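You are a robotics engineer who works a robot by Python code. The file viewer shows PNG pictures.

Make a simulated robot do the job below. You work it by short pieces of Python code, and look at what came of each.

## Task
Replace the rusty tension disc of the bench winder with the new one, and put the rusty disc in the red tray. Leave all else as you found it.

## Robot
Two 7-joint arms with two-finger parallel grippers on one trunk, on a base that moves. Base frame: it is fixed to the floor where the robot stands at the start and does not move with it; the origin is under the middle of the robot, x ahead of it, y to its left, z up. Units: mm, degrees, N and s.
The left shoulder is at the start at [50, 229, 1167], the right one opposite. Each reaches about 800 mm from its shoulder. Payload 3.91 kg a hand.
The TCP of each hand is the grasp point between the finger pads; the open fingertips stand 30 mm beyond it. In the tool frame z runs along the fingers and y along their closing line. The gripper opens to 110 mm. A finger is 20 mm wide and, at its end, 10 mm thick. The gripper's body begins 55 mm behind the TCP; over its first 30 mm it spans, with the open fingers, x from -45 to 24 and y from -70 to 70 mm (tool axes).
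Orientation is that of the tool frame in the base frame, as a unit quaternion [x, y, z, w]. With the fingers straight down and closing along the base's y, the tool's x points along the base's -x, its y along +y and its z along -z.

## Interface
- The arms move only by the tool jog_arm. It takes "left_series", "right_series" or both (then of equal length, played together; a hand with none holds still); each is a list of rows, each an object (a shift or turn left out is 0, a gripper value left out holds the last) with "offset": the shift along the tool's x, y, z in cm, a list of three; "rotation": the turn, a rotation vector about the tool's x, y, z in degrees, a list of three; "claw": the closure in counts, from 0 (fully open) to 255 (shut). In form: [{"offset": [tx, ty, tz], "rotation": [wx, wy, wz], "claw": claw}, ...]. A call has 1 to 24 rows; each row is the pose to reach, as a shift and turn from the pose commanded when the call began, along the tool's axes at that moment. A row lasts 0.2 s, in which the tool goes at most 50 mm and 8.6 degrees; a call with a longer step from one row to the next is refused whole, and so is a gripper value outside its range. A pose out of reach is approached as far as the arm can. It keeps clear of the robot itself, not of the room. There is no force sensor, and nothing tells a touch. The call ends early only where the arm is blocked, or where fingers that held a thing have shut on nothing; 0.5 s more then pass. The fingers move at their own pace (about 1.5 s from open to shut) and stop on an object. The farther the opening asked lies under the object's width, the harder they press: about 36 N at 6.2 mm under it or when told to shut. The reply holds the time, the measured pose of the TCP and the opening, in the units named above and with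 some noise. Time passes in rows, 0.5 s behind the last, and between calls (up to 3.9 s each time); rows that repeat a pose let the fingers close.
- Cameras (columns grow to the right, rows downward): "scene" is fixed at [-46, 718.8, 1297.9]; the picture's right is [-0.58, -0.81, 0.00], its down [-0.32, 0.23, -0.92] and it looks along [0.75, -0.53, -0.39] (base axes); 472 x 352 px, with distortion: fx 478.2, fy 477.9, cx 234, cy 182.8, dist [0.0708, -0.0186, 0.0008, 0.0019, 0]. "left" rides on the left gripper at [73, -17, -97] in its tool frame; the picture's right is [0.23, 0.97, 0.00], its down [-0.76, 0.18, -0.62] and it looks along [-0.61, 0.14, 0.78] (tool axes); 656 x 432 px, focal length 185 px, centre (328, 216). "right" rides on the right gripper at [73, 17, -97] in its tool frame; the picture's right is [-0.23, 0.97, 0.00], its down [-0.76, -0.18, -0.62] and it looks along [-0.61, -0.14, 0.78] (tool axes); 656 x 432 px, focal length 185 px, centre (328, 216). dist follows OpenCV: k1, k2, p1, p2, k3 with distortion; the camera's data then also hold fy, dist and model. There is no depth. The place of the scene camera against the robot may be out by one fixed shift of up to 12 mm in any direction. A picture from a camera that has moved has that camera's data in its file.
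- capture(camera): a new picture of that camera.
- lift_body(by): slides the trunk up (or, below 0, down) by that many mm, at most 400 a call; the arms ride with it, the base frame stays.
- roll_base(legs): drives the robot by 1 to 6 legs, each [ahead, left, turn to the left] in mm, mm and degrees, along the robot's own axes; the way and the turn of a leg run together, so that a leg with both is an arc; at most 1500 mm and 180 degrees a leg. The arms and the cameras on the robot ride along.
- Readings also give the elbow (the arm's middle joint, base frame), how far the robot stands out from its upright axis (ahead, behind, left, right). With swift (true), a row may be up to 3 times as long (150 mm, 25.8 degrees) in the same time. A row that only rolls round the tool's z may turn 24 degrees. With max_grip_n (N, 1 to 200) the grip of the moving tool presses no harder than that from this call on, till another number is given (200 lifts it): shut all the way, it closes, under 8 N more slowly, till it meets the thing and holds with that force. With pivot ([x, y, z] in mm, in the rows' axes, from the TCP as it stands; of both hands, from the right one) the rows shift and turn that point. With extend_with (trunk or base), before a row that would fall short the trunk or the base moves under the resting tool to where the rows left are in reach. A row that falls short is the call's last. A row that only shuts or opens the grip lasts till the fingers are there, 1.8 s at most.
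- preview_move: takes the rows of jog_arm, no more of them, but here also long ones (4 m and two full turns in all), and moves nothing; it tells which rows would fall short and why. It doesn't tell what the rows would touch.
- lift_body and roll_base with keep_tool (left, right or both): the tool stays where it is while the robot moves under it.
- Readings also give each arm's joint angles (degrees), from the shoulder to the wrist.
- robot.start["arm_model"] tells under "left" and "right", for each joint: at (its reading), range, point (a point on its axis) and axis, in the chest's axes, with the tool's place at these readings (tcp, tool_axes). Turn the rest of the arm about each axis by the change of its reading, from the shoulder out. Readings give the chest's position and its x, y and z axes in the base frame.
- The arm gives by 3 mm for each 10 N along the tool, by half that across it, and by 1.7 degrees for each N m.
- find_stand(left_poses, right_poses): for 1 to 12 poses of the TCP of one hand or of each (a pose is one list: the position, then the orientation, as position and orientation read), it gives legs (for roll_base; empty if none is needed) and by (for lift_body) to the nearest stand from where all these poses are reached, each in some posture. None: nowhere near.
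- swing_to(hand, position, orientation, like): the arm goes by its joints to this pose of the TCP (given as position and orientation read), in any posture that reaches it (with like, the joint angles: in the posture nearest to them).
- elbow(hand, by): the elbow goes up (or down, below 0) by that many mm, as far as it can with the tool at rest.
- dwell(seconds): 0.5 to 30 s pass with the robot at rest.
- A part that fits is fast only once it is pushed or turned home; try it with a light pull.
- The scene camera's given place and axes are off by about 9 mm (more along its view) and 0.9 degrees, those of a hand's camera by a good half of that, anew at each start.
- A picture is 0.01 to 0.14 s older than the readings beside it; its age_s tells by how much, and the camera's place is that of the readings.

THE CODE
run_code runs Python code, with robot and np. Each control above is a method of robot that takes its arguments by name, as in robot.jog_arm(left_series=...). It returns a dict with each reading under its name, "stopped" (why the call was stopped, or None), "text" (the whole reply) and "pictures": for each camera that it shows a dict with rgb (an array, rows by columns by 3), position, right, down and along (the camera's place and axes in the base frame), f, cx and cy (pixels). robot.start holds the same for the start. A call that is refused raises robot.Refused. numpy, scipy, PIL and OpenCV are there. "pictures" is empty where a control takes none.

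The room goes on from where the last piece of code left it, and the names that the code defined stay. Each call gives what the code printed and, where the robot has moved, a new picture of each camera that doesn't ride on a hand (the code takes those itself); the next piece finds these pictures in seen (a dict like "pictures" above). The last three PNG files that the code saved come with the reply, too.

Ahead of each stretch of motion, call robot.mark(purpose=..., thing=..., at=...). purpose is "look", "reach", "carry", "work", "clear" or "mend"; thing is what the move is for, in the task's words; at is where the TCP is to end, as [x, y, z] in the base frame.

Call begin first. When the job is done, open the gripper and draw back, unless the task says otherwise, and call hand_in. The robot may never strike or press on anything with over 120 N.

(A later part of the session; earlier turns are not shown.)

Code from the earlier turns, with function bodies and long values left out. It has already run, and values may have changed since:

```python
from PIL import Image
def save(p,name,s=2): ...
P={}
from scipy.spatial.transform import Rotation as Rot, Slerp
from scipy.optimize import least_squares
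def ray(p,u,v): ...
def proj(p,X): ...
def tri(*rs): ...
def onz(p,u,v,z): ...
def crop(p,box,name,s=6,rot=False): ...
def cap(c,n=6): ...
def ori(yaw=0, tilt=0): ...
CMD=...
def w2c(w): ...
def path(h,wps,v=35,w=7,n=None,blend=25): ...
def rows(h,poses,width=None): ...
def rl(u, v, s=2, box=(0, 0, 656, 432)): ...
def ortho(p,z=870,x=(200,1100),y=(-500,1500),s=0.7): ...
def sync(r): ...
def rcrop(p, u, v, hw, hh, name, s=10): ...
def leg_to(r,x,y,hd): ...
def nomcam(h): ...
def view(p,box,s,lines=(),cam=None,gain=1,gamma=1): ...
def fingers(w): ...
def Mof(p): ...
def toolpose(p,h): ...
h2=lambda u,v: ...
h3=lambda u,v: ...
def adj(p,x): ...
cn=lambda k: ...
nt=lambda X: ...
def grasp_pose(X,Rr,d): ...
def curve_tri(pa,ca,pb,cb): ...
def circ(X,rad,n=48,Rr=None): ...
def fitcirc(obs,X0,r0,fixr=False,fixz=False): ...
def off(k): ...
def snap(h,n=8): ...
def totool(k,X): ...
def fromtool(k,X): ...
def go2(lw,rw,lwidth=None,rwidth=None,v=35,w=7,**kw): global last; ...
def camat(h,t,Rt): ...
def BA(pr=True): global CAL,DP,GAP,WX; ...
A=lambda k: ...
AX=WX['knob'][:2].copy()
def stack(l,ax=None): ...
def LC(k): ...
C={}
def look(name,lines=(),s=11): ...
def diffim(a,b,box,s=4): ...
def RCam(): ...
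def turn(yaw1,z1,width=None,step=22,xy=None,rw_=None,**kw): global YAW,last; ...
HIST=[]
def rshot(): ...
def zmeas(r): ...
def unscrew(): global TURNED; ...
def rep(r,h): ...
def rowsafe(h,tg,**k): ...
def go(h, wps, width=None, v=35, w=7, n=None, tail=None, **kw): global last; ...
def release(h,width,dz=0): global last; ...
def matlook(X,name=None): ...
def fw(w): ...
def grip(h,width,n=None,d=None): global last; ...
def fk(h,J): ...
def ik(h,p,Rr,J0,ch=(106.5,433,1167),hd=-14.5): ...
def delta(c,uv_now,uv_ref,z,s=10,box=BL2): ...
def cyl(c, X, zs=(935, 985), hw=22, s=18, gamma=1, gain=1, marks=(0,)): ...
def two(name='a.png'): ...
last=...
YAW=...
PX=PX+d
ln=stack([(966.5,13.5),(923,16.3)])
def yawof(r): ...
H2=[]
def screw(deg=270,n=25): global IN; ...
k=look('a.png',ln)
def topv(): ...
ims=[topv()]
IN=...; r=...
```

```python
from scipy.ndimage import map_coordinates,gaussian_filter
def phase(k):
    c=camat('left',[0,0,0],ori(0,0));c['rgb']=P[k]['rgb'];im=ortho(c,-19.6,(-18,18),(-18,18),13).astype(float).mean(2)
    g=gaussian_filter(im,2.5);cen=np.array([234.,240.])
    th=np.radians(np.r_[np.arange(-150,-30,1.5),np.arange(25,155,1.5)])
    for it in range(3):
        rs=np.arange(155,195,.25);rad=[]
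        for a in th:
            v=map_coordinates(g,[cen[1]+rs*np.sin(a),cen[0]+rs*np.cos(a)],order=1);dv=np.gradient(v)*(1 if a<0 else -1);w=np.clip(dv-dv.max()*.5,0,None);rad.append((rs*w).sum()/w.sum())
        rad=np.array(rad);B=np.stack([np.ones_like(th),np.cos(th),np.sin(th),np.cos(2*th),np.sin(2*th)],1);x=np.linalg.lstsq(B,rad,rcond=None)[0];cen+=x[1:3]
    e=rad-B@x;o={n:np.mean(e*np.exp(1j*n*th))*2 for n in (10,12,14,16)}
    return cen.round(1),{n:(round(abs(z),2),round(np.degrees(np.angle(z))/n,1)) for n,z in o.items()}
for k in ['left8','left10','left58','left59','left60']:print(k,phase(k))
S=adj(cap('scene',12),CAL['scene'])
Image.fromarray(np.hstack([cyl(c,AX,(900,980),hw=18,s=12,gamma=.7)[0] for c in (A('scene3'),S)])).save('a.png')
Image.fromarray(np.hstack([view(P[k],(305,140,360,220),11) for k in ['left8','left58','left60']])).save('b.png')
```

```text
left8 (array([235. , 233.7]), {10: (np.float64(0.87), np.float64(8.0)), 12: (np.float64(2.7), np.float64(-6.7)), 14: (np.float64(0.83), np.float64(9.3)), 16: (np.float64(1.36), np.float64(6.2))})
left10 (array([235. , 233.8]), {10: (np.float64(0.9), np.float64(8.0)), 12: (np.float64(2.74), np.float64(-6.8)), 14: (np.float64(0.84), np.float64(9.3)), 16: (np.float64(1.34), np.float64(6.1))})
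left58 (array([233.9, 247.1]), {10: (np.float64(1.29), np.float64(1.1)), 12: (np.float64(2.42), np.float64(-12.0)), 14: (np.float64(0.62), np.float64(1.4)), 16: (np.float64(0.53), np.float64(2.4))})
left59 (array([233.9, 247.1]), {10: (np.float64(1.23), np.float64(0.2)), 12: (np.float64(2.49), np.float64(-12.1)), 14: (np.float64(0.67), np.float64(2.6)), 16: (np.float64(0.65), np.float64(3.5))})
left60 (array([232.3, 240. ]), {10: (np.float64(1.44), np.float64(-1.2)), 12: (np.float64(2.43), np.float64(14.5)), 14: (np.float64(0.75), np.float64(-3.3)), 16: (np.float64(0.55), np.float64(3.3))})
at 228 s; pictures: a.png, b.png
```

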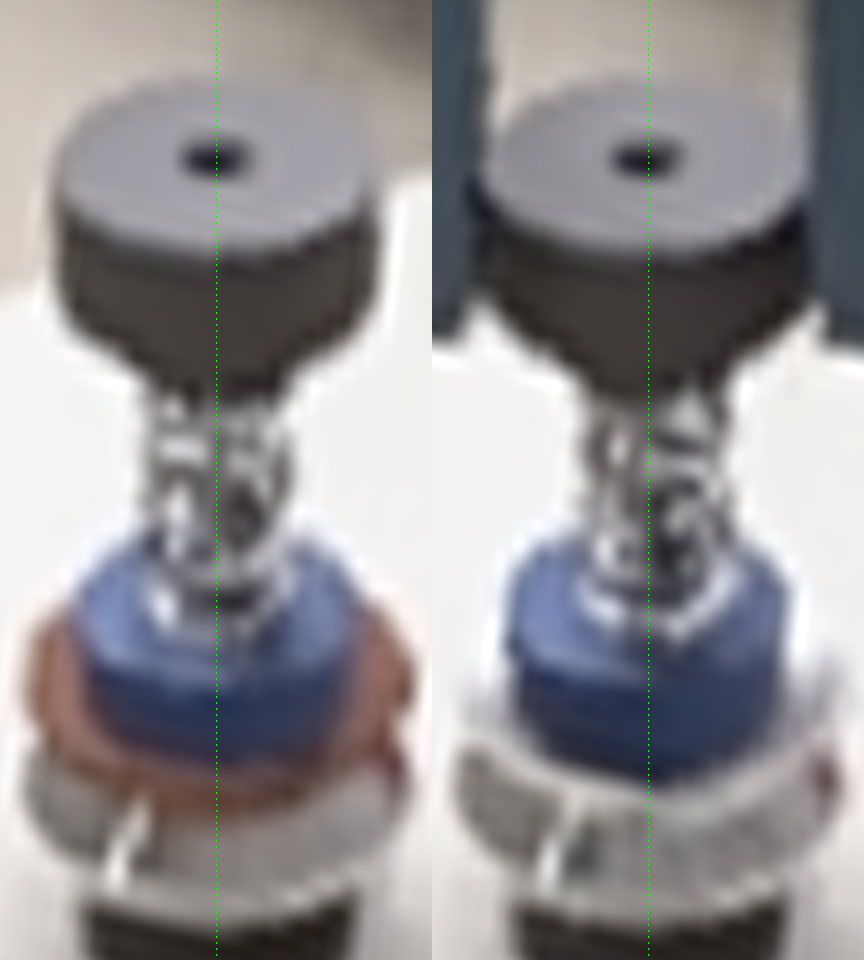

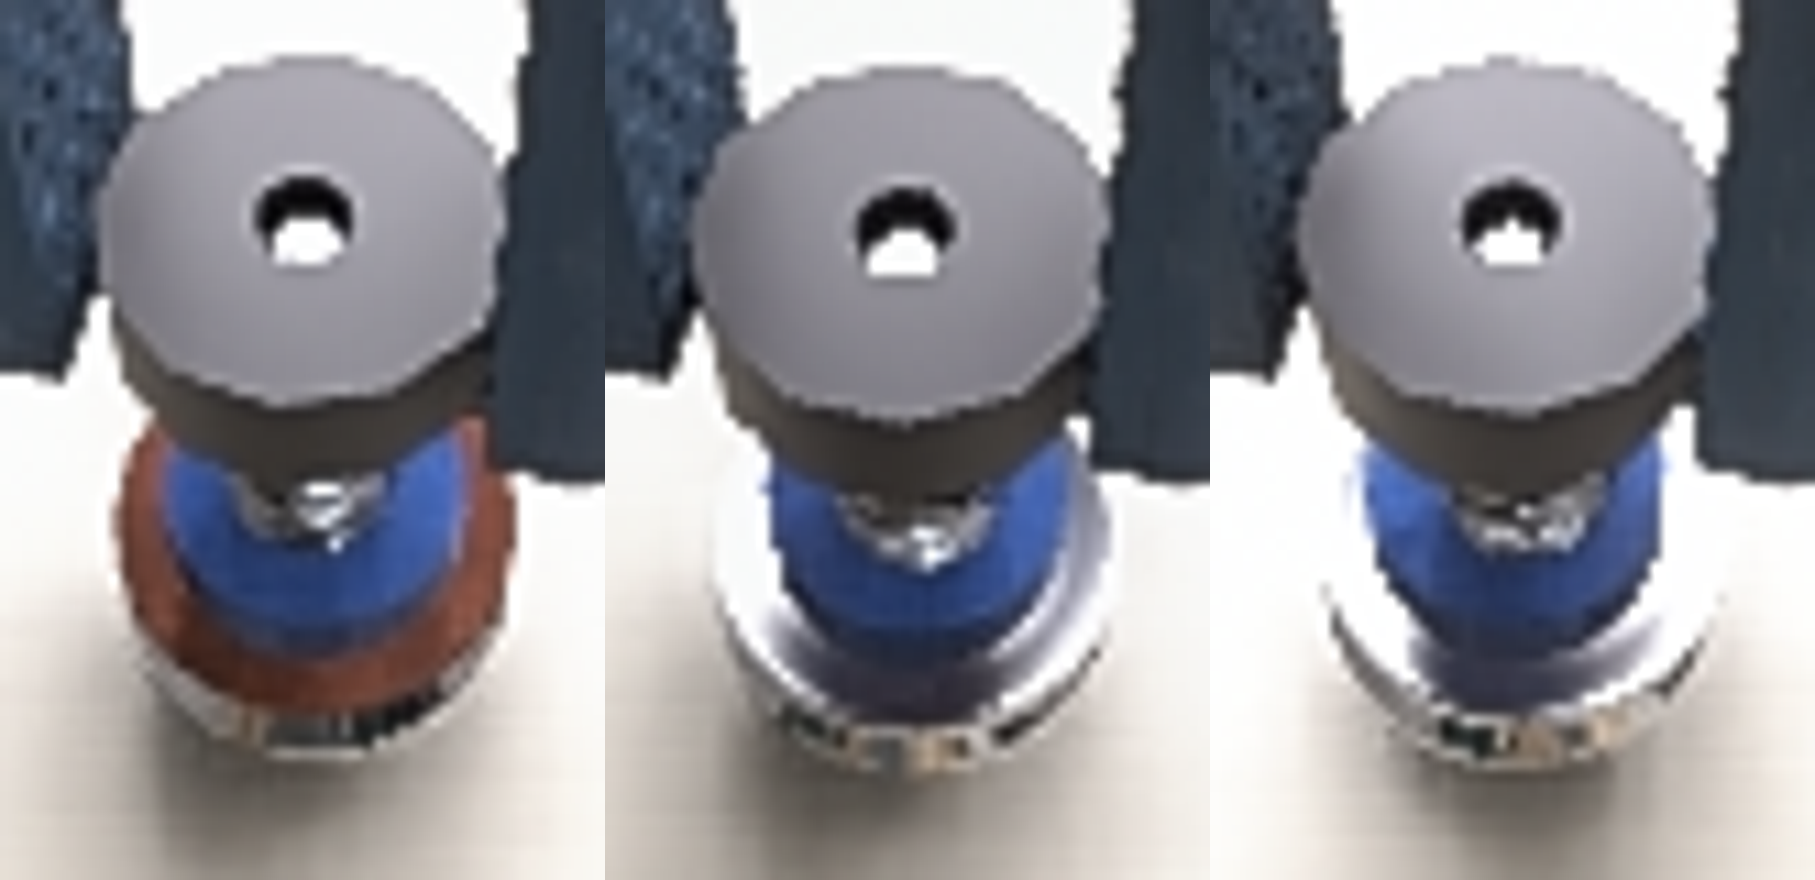

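```python
r=turn(YAW-12,CMD['left'][0][2],step=8,max_grip_n=25);IN+=12;print(IN,'yaw lag',round(yawof(r),2))
im=topv();print(phase('left61'))
Image.fromarray(np.hstack([ims[1],ims[2],im])).save('a.png')
```

```text
left t 228.6 stop None pos [546.4, 533.9, 984.6] cmd [545.5 534.2 984.9] q [0.271, 0.963, -0.001, 0.0] w 26.6 J [-43.8, 133.0, 65.5, 107.5, 121.9, -91.9, 37.4] elb [421.5, 808.3, 1153.8]
1477 yaw lag 0.57
left61 camTCP [547.68 534.96 985.04] off [2.18 0.77 0.12]
(array([234.4, 235.8]), {10: (np.float64(2.28), np.float64(1.2)), 12: (np.float64(1.67), np.float64(-14.3)), 14: (np.float64(1.04), np.float64(-6.6)), 16: (np.float64(0.42), np.float64(7.4))})
at 229 s; pictures: scene, a.png
```

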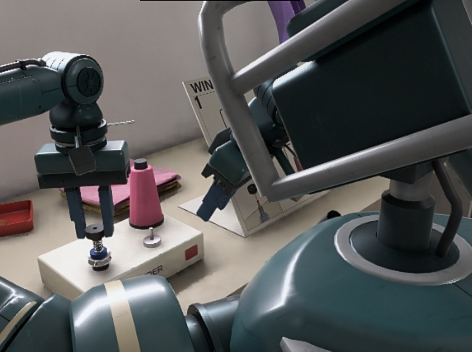

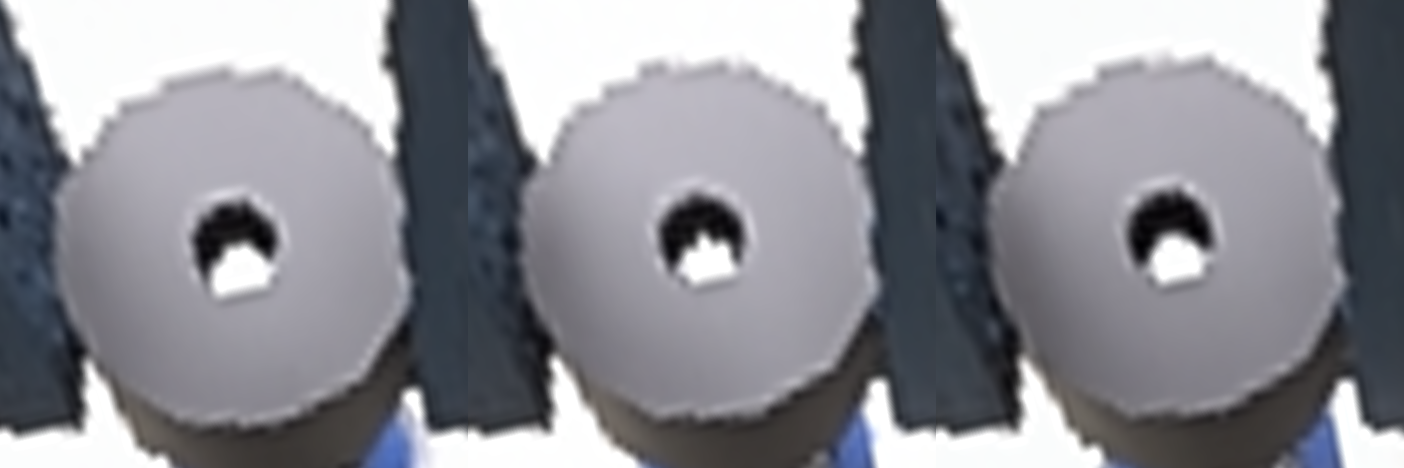

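```python
z0=zmeas(last);q0=rshot()
robot.mark(purpose='work',thing='thumb nut',at=[*PX,988.5])
r=go('left',[([*PX,988.6],None)],n=2);z1=zmeas(r);q1=rshot();print(z0,z1)
Image.fromarray(np.hstack([cyl(c,AX,(915,985),hw=18,s=12,gamma=.8)[0] for c in (q0,q1)]+[cyl(adj(cap('scene',8),CAL['scene']),AX,(915,985),hw=18,s=12,gamma=.7)[0],cyl(S,AX,(915,985),hw=18,s=12,gamma=.7)[0]])).save('a.png')
```

```text
left t 229.1 stop None pos [546.5, 533.9, 984.6] cmd [545.5 534.2 988.6] q [0.273, 0.962, -0.001, 0.0] w 26.6 J [-43.8, 133.0, 65.5, 107.5, 121.9, -91.9, 37.1] elb [421.5, 808.3, 1153.8]
984.4176420833854 984.6235398787991
at 229 s; pictures: scene, a.png
```

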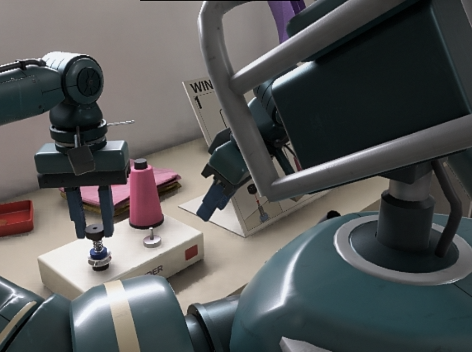

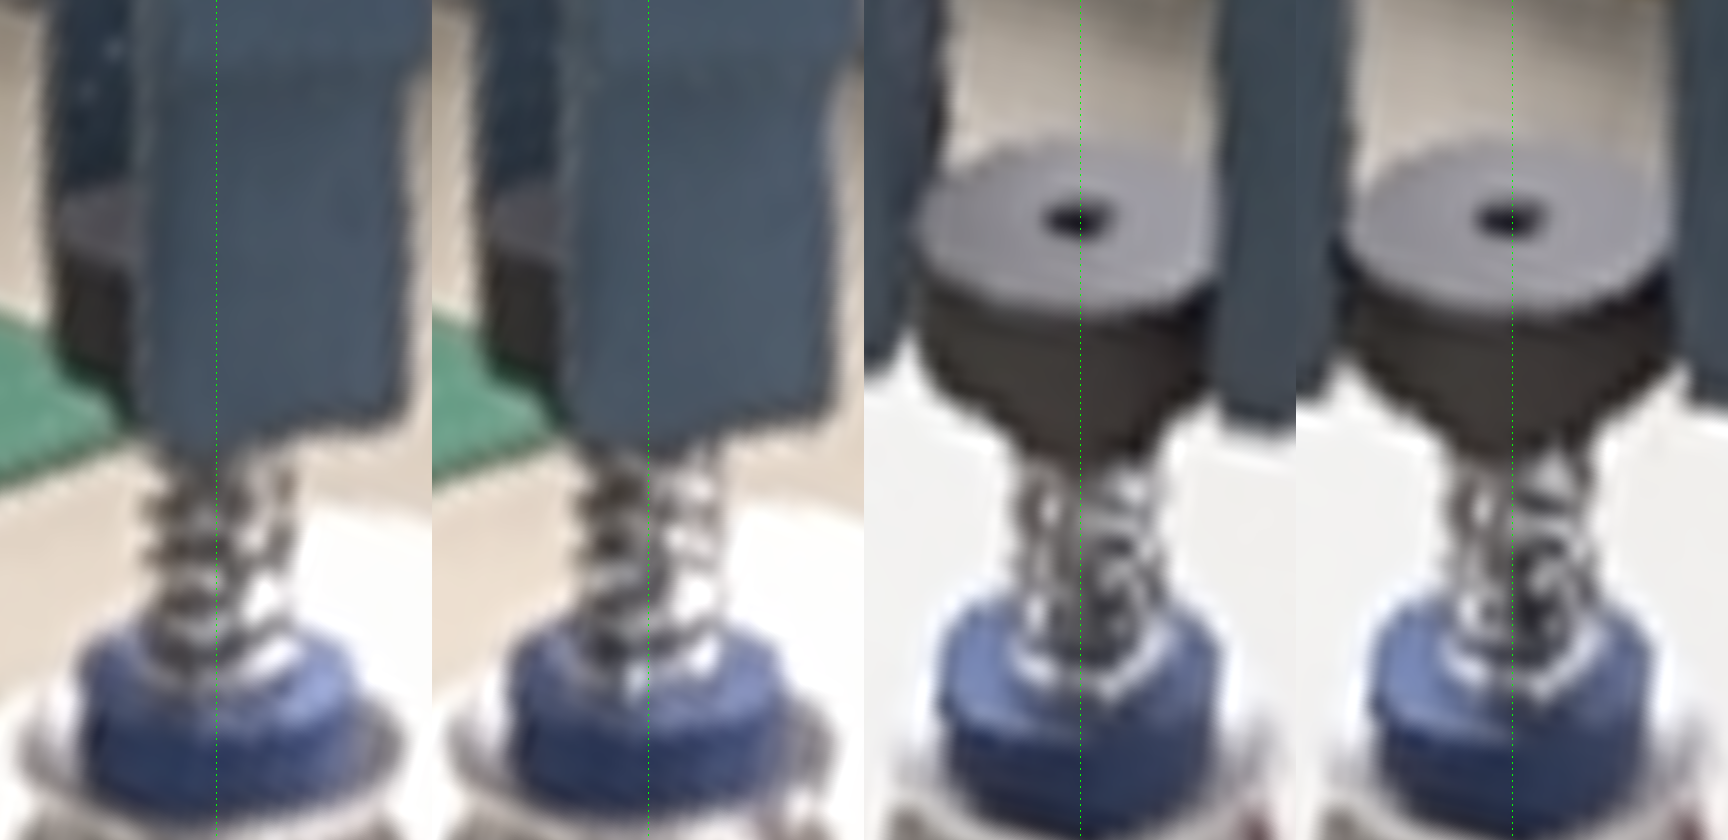

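```python
Image.fromarray(np.hstack([view(P[k],(310,172,355,219),13) for k in ['left59','left60','left61']])).save('a.png')
def prof(k):
    # near edge of the nut's top face, sub-pixel, per column
    im=np.asarray(P[k]['rgb']).mean(2);c=camat('left',[0,0,0],ori(0,0));pts=[]
    for u in range(318,348):
        col=im[177:195,u];g=np.diff(col);g[:0]=0
        j=[i for i in range(1,len(g)-1) if col[i]<110<=col[i+1]]
        if not j:continue
        i=j[-1] if u<327 or u>338 else j[0];v=177+i+.5+(110-col[i])/(col[i+1]-col[i]);o,d=ray(c,u+.5,v);pts.append((o+d*(-19.6-o[2])/d[2])[:2])
    pts=np.array(pts);best=[]
    for ph in np.arange(0,30,2):
        def res(x):
            q=pts-x[:2];a=(np.degrees(np.arctan2(q[:,1],q[:,0]))-ph)%30-15
            return np.r_[np.linalg.norm(q,axis=1)*np.cos(np.radians(a))-x[2],(x[2]-13.2)*.5]
        best.append(np.std(least_squares(res,[0,0,13.2]).fun))
    return len(pts),int(np.argmin(best)*2),np.round(best,2)
for k in ['left8','left18','left58','left59','left60','left61']:
    try:print(k,*prof(k))
    except Exception as e:print(k,e)
```

```text
left8 30 6 [0.18 0.14 0.1  0.09 0.12 0.16 0.2  0.23 0.25 0.27 0.29 0.29 0.27 0.25
 0.22]
left18 operands could not be broadcast together with shapes (0,) (2,) 
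left58 30 12 [0.3  0.29 0.26 0.24 0.22 0.2  0.19 0.2  0.22 0.26 0.26 0.28 0.3  0.31
 0.31]
left59 30 12 [0.27 0.25 0.23 0.2  0.17 0.14 0.11 0.11 0.12 0.15 0.19 0.22 0.25 0.27
 0.28]
left60 30 16 [0.28 0.28 0.27 0.25 0.23 0.2  0.17 0.13 0.11 0.13 0.16 0.2  0.23 0.26
 0.27]
left61 28 14 [0.33 0.32 0.31 0.29 0.27 0.25 0.23 0.22 0.22 0.24 0.27 0.31 0.32 0.33
 0.33]
at 229 s; pictures: a.png
```

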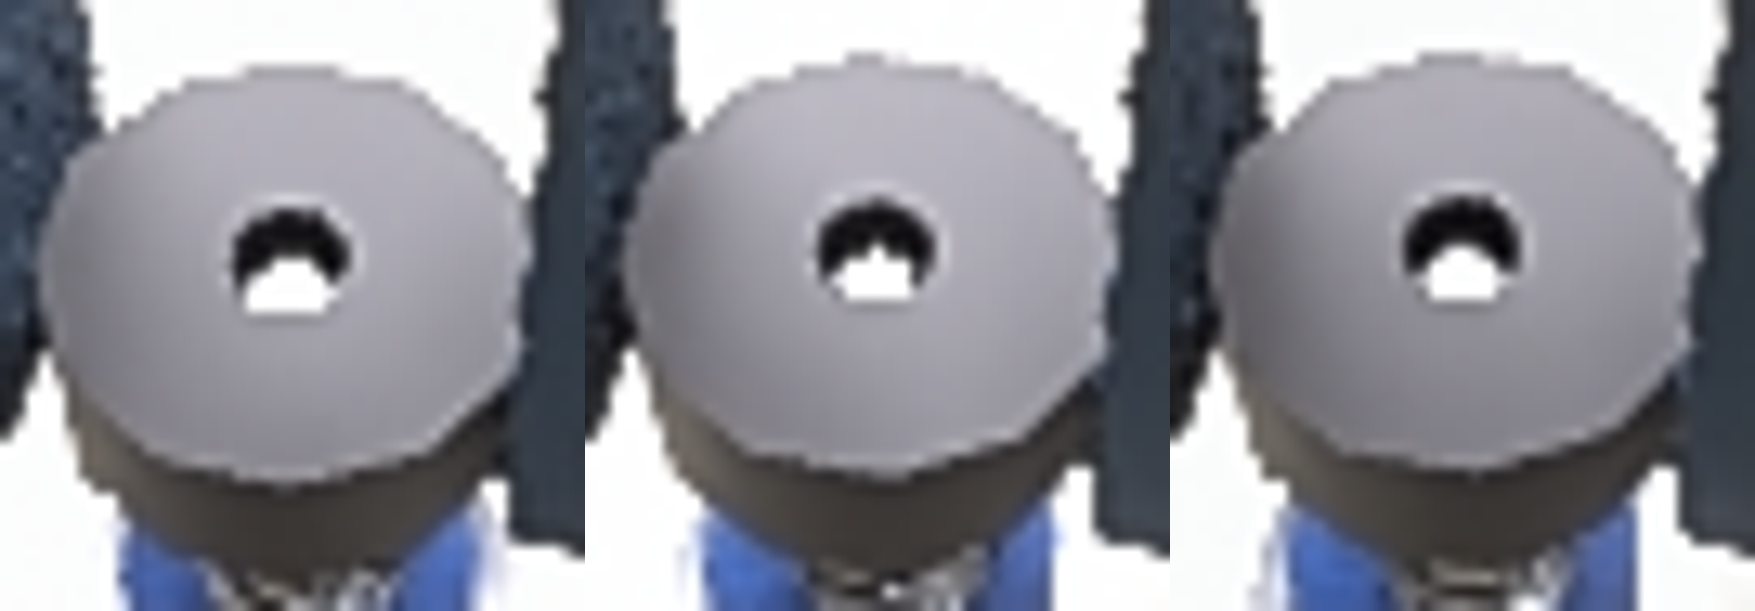

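```python
robot.mark(purpose='work',thing='thumb nut',at=[*PX,985])
r=turn(YAW-15,984.9,step=7);IN+=15;print(IN,'yaw lag',round(yawof(r),2))
im=topv();print(phase('left62'),prof('left62'))
for k in ['left58','left59','left60','left61','left62']:
    c=C[k];print(k,(Mof(adj(P[k],CAL['left']))*Mof(c).inv()).as_rotvec(degrees=True).round(2))
Image.fromarray(np.hstack([view(P[k],(310,172,355,219),13) for k in ['left60','left61','left62']])).save('a.png')
```

```text
left t 230.2 stop None pos [545.7, 534.5, 984.6] cmd [545.5 534.2 984.9] q [0.395, 0.919, 0.001, 0.001] w 27.0 J [-46.0, 132.3, 68.4, 107.8, 120.6, -93.4, 23.3] elb [428.8, 809.7, 1145.5]
1492 yaw lag 0.48
left62 camTCP [547.44 535.09 985.79] off [1.95 0.9  0.89]
(array([233.9, 223.3]), {10: (np.float64(0.86), np.float64(16.5)), 12: (np.float64(2.73), np.float64(-1.7)), 14: (np.float64(0.95), np.float64(10.8)), 16: (np.float64(0.91), np.float64(10.9))}) (28, 0, array([0.25, 0.26, 0.26, 0.27, 0.27, 0.28, 0.28, 0.3 , 0.3 , 0.31, 0.31,
       0.3 , 0.29, 0.28, 0.26]))
left58 [-0.27 -0.08 -0.13]
left59 [-0.36 -0.03  0.36]
left60 [-0.34 -0.04  0.32]
left61 [-0.26  0.01  0.57]
left62 [-0.12 -0.2   0.55]
at 230 s; pictures: scene, a.png
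```

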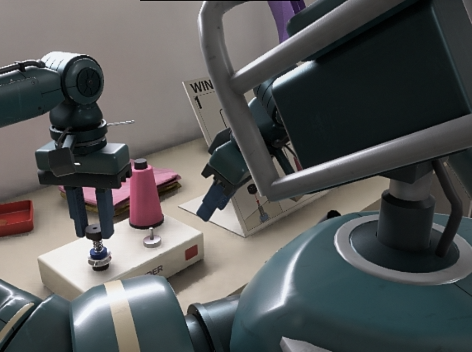

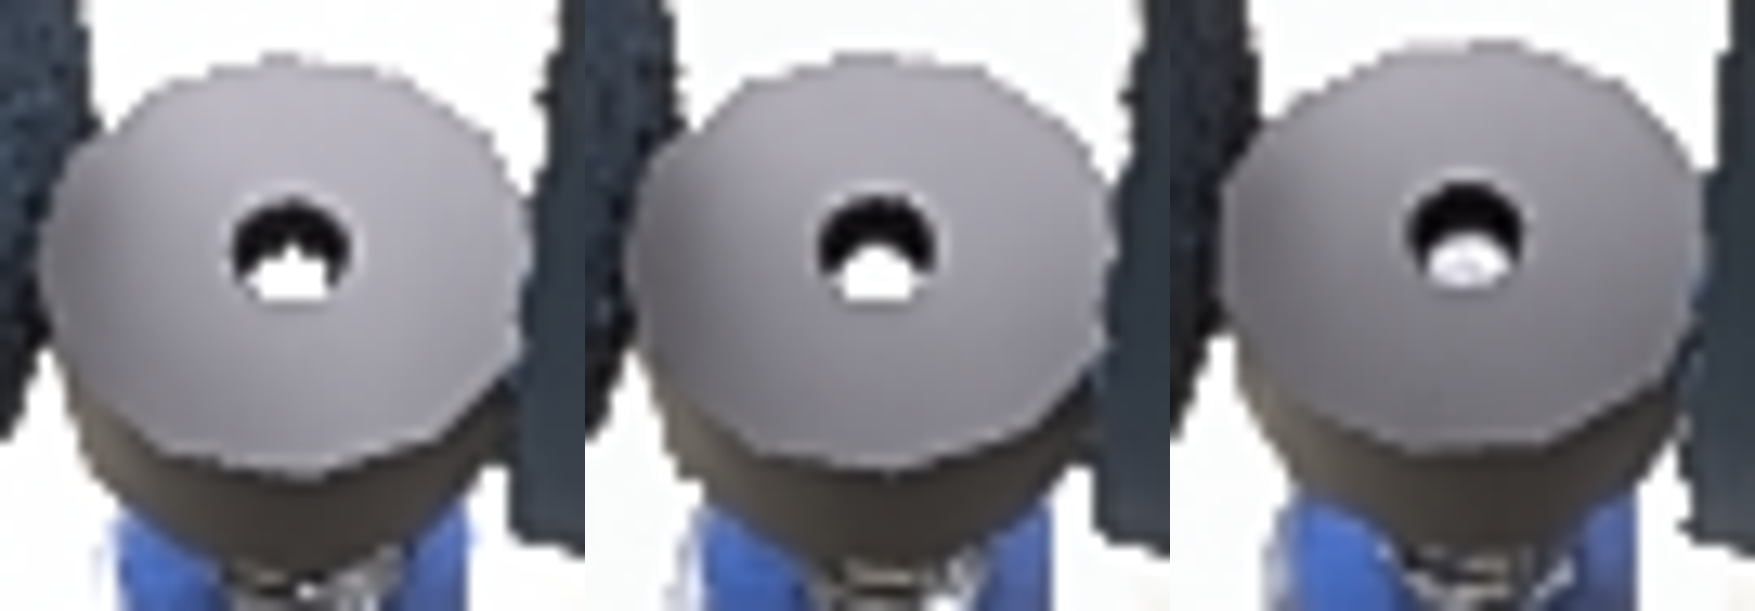

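```python
robot.mark(purpose='clear',thing='bench winder',at=[500,660,1100])
r=release('left',44)
pls=path('left',[([*PX,1030],None),([500,660,1100],ori(-12,12))],v=30,w=7);n=len(pls)
prs=path('right',[([430,290,1070],ori(15,18))],n=n)
rl_=rows('left',pls,110);rr=rows('right',prs,110)
t=robot.preview_move(left_series=rl_,right_series=rr)['text'];print(t)
if t.startswith('every'):
    r=last=robot.jog_arm(left_series=rl_,right_series=rr);CMD['left']=list(pls[-1]);CMD['right']=list(prs[-1]);rep(r,'left');rep(r,'right')
k=snap('left');crop(P[k],(0,0,656,432),'a.png',2,True)
S=adj(cap('scene',12),CAL['scene'])
Image.fromarray(np.hstack([cyl(c,AX,(895,980),hw=22,s=11,gamma=.9)[0] for c in (A('scene3'),S)])).save('b.png')
Image.fromarray(np.hstack([P['scene3']['rgb'][60:330,:290],S['rgb'][60:330,:290]]).astype(np.uint8)).resize((1740,810),Image.BICUBIC).save('c.png')
```

```text
left t 230.8 stop None pos [545.1, 535.9, 984.4] cmd [545.5 534.2 984.9] q [0.4, 0.917, 0.0, 0.001] w 44.1 J [-46.1, 132.2, 68.4, 107.8, 120.6, -93.3, 22.8] elb [427.8, 811.2, 1149.2]
every row is in reach
left t 233.1 stop None pos [502.1, 659.7, 1098.9] cmd [ 500.  660. 1100.] q [0.106, 0.989, -0.011, 0.102] w 109.7 J [-14.7, 115.4, 59.7, 110.2, 123.0, -108.5, 46.3] elb [325.2, 893.7, 1140.5]
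right t 233.1 stop None pos [430.7, 290.4, 1068.3] cmd [ 430.  290. 1070.] q [-0.131, 0.979, 0.021, 0.154] w 110.0 J [118.4, 29.2, -70.5, 110.3, -69.1, 100.6, -121.9] elb [300.0, 5.6, 1134.8]
left63 camTCP [ 502.64  660.19 1100.17] off [2.64 0.19 0.17]
at 233 s; pictures: scene, a.png, b.png, c.png
```

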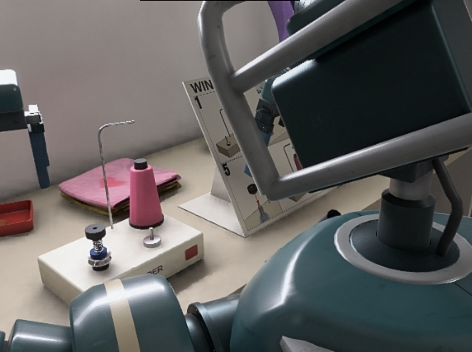

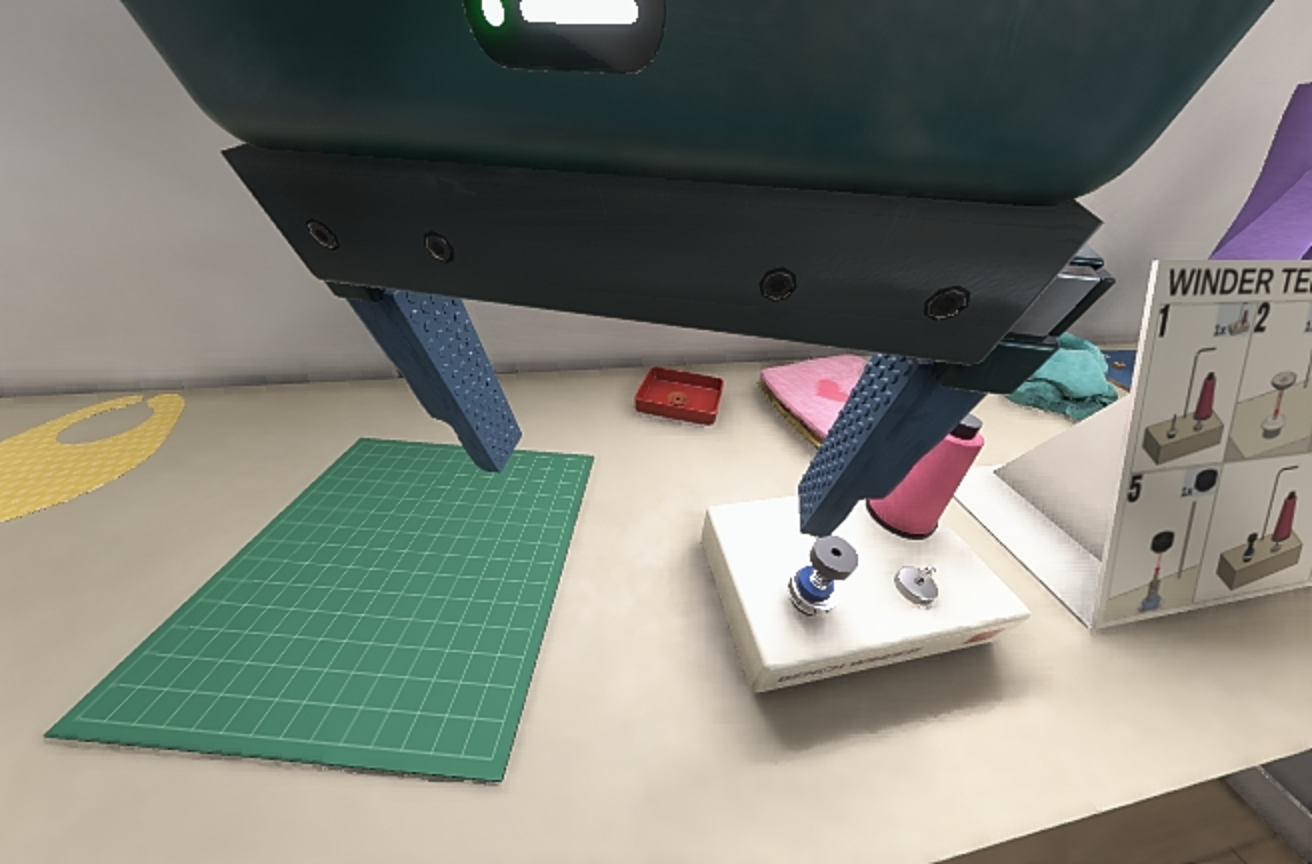

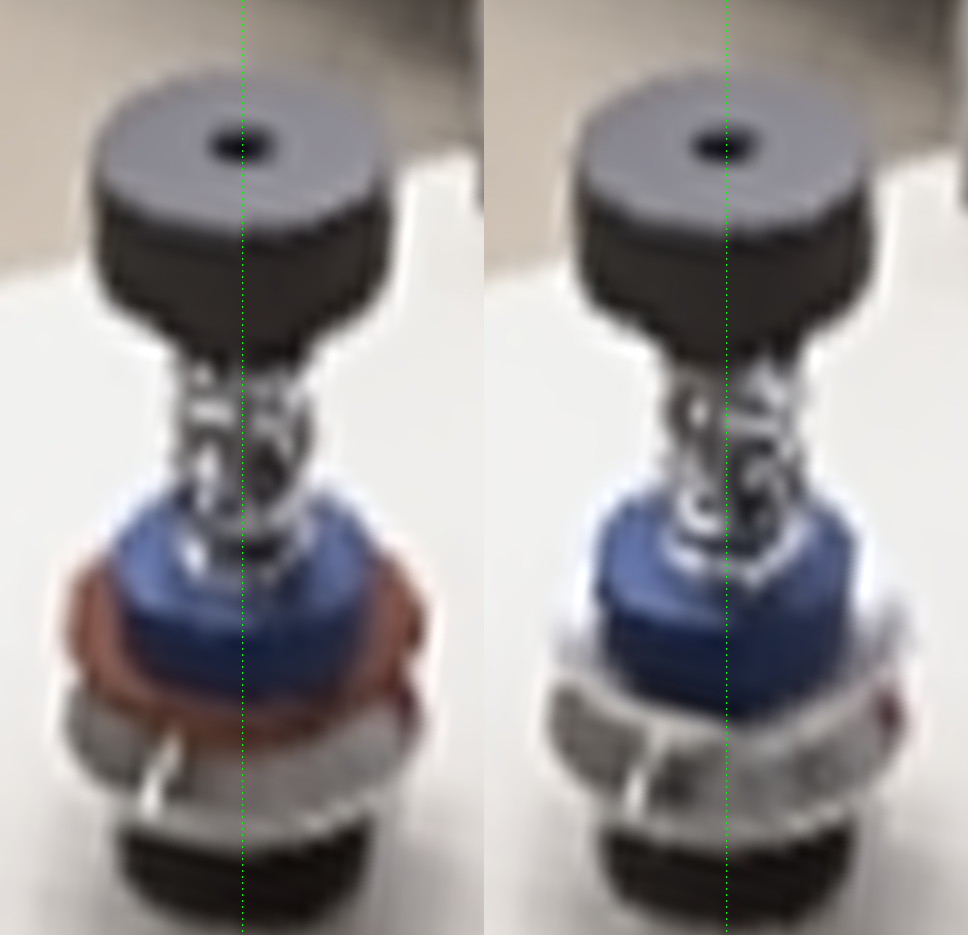

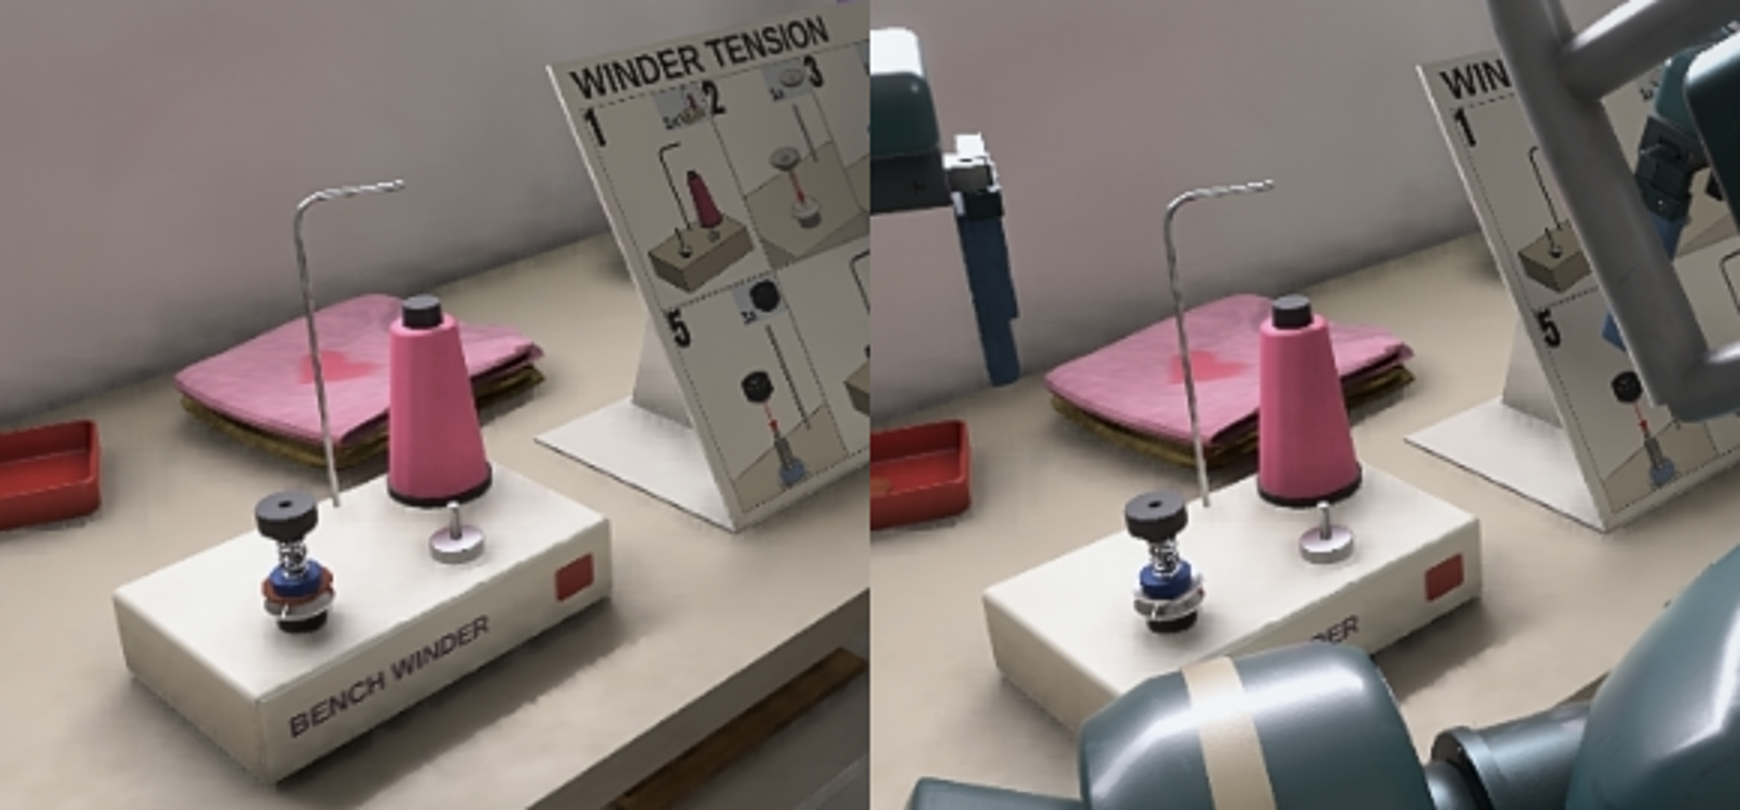

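Request:
hand_in()

```text
Handed in.
```

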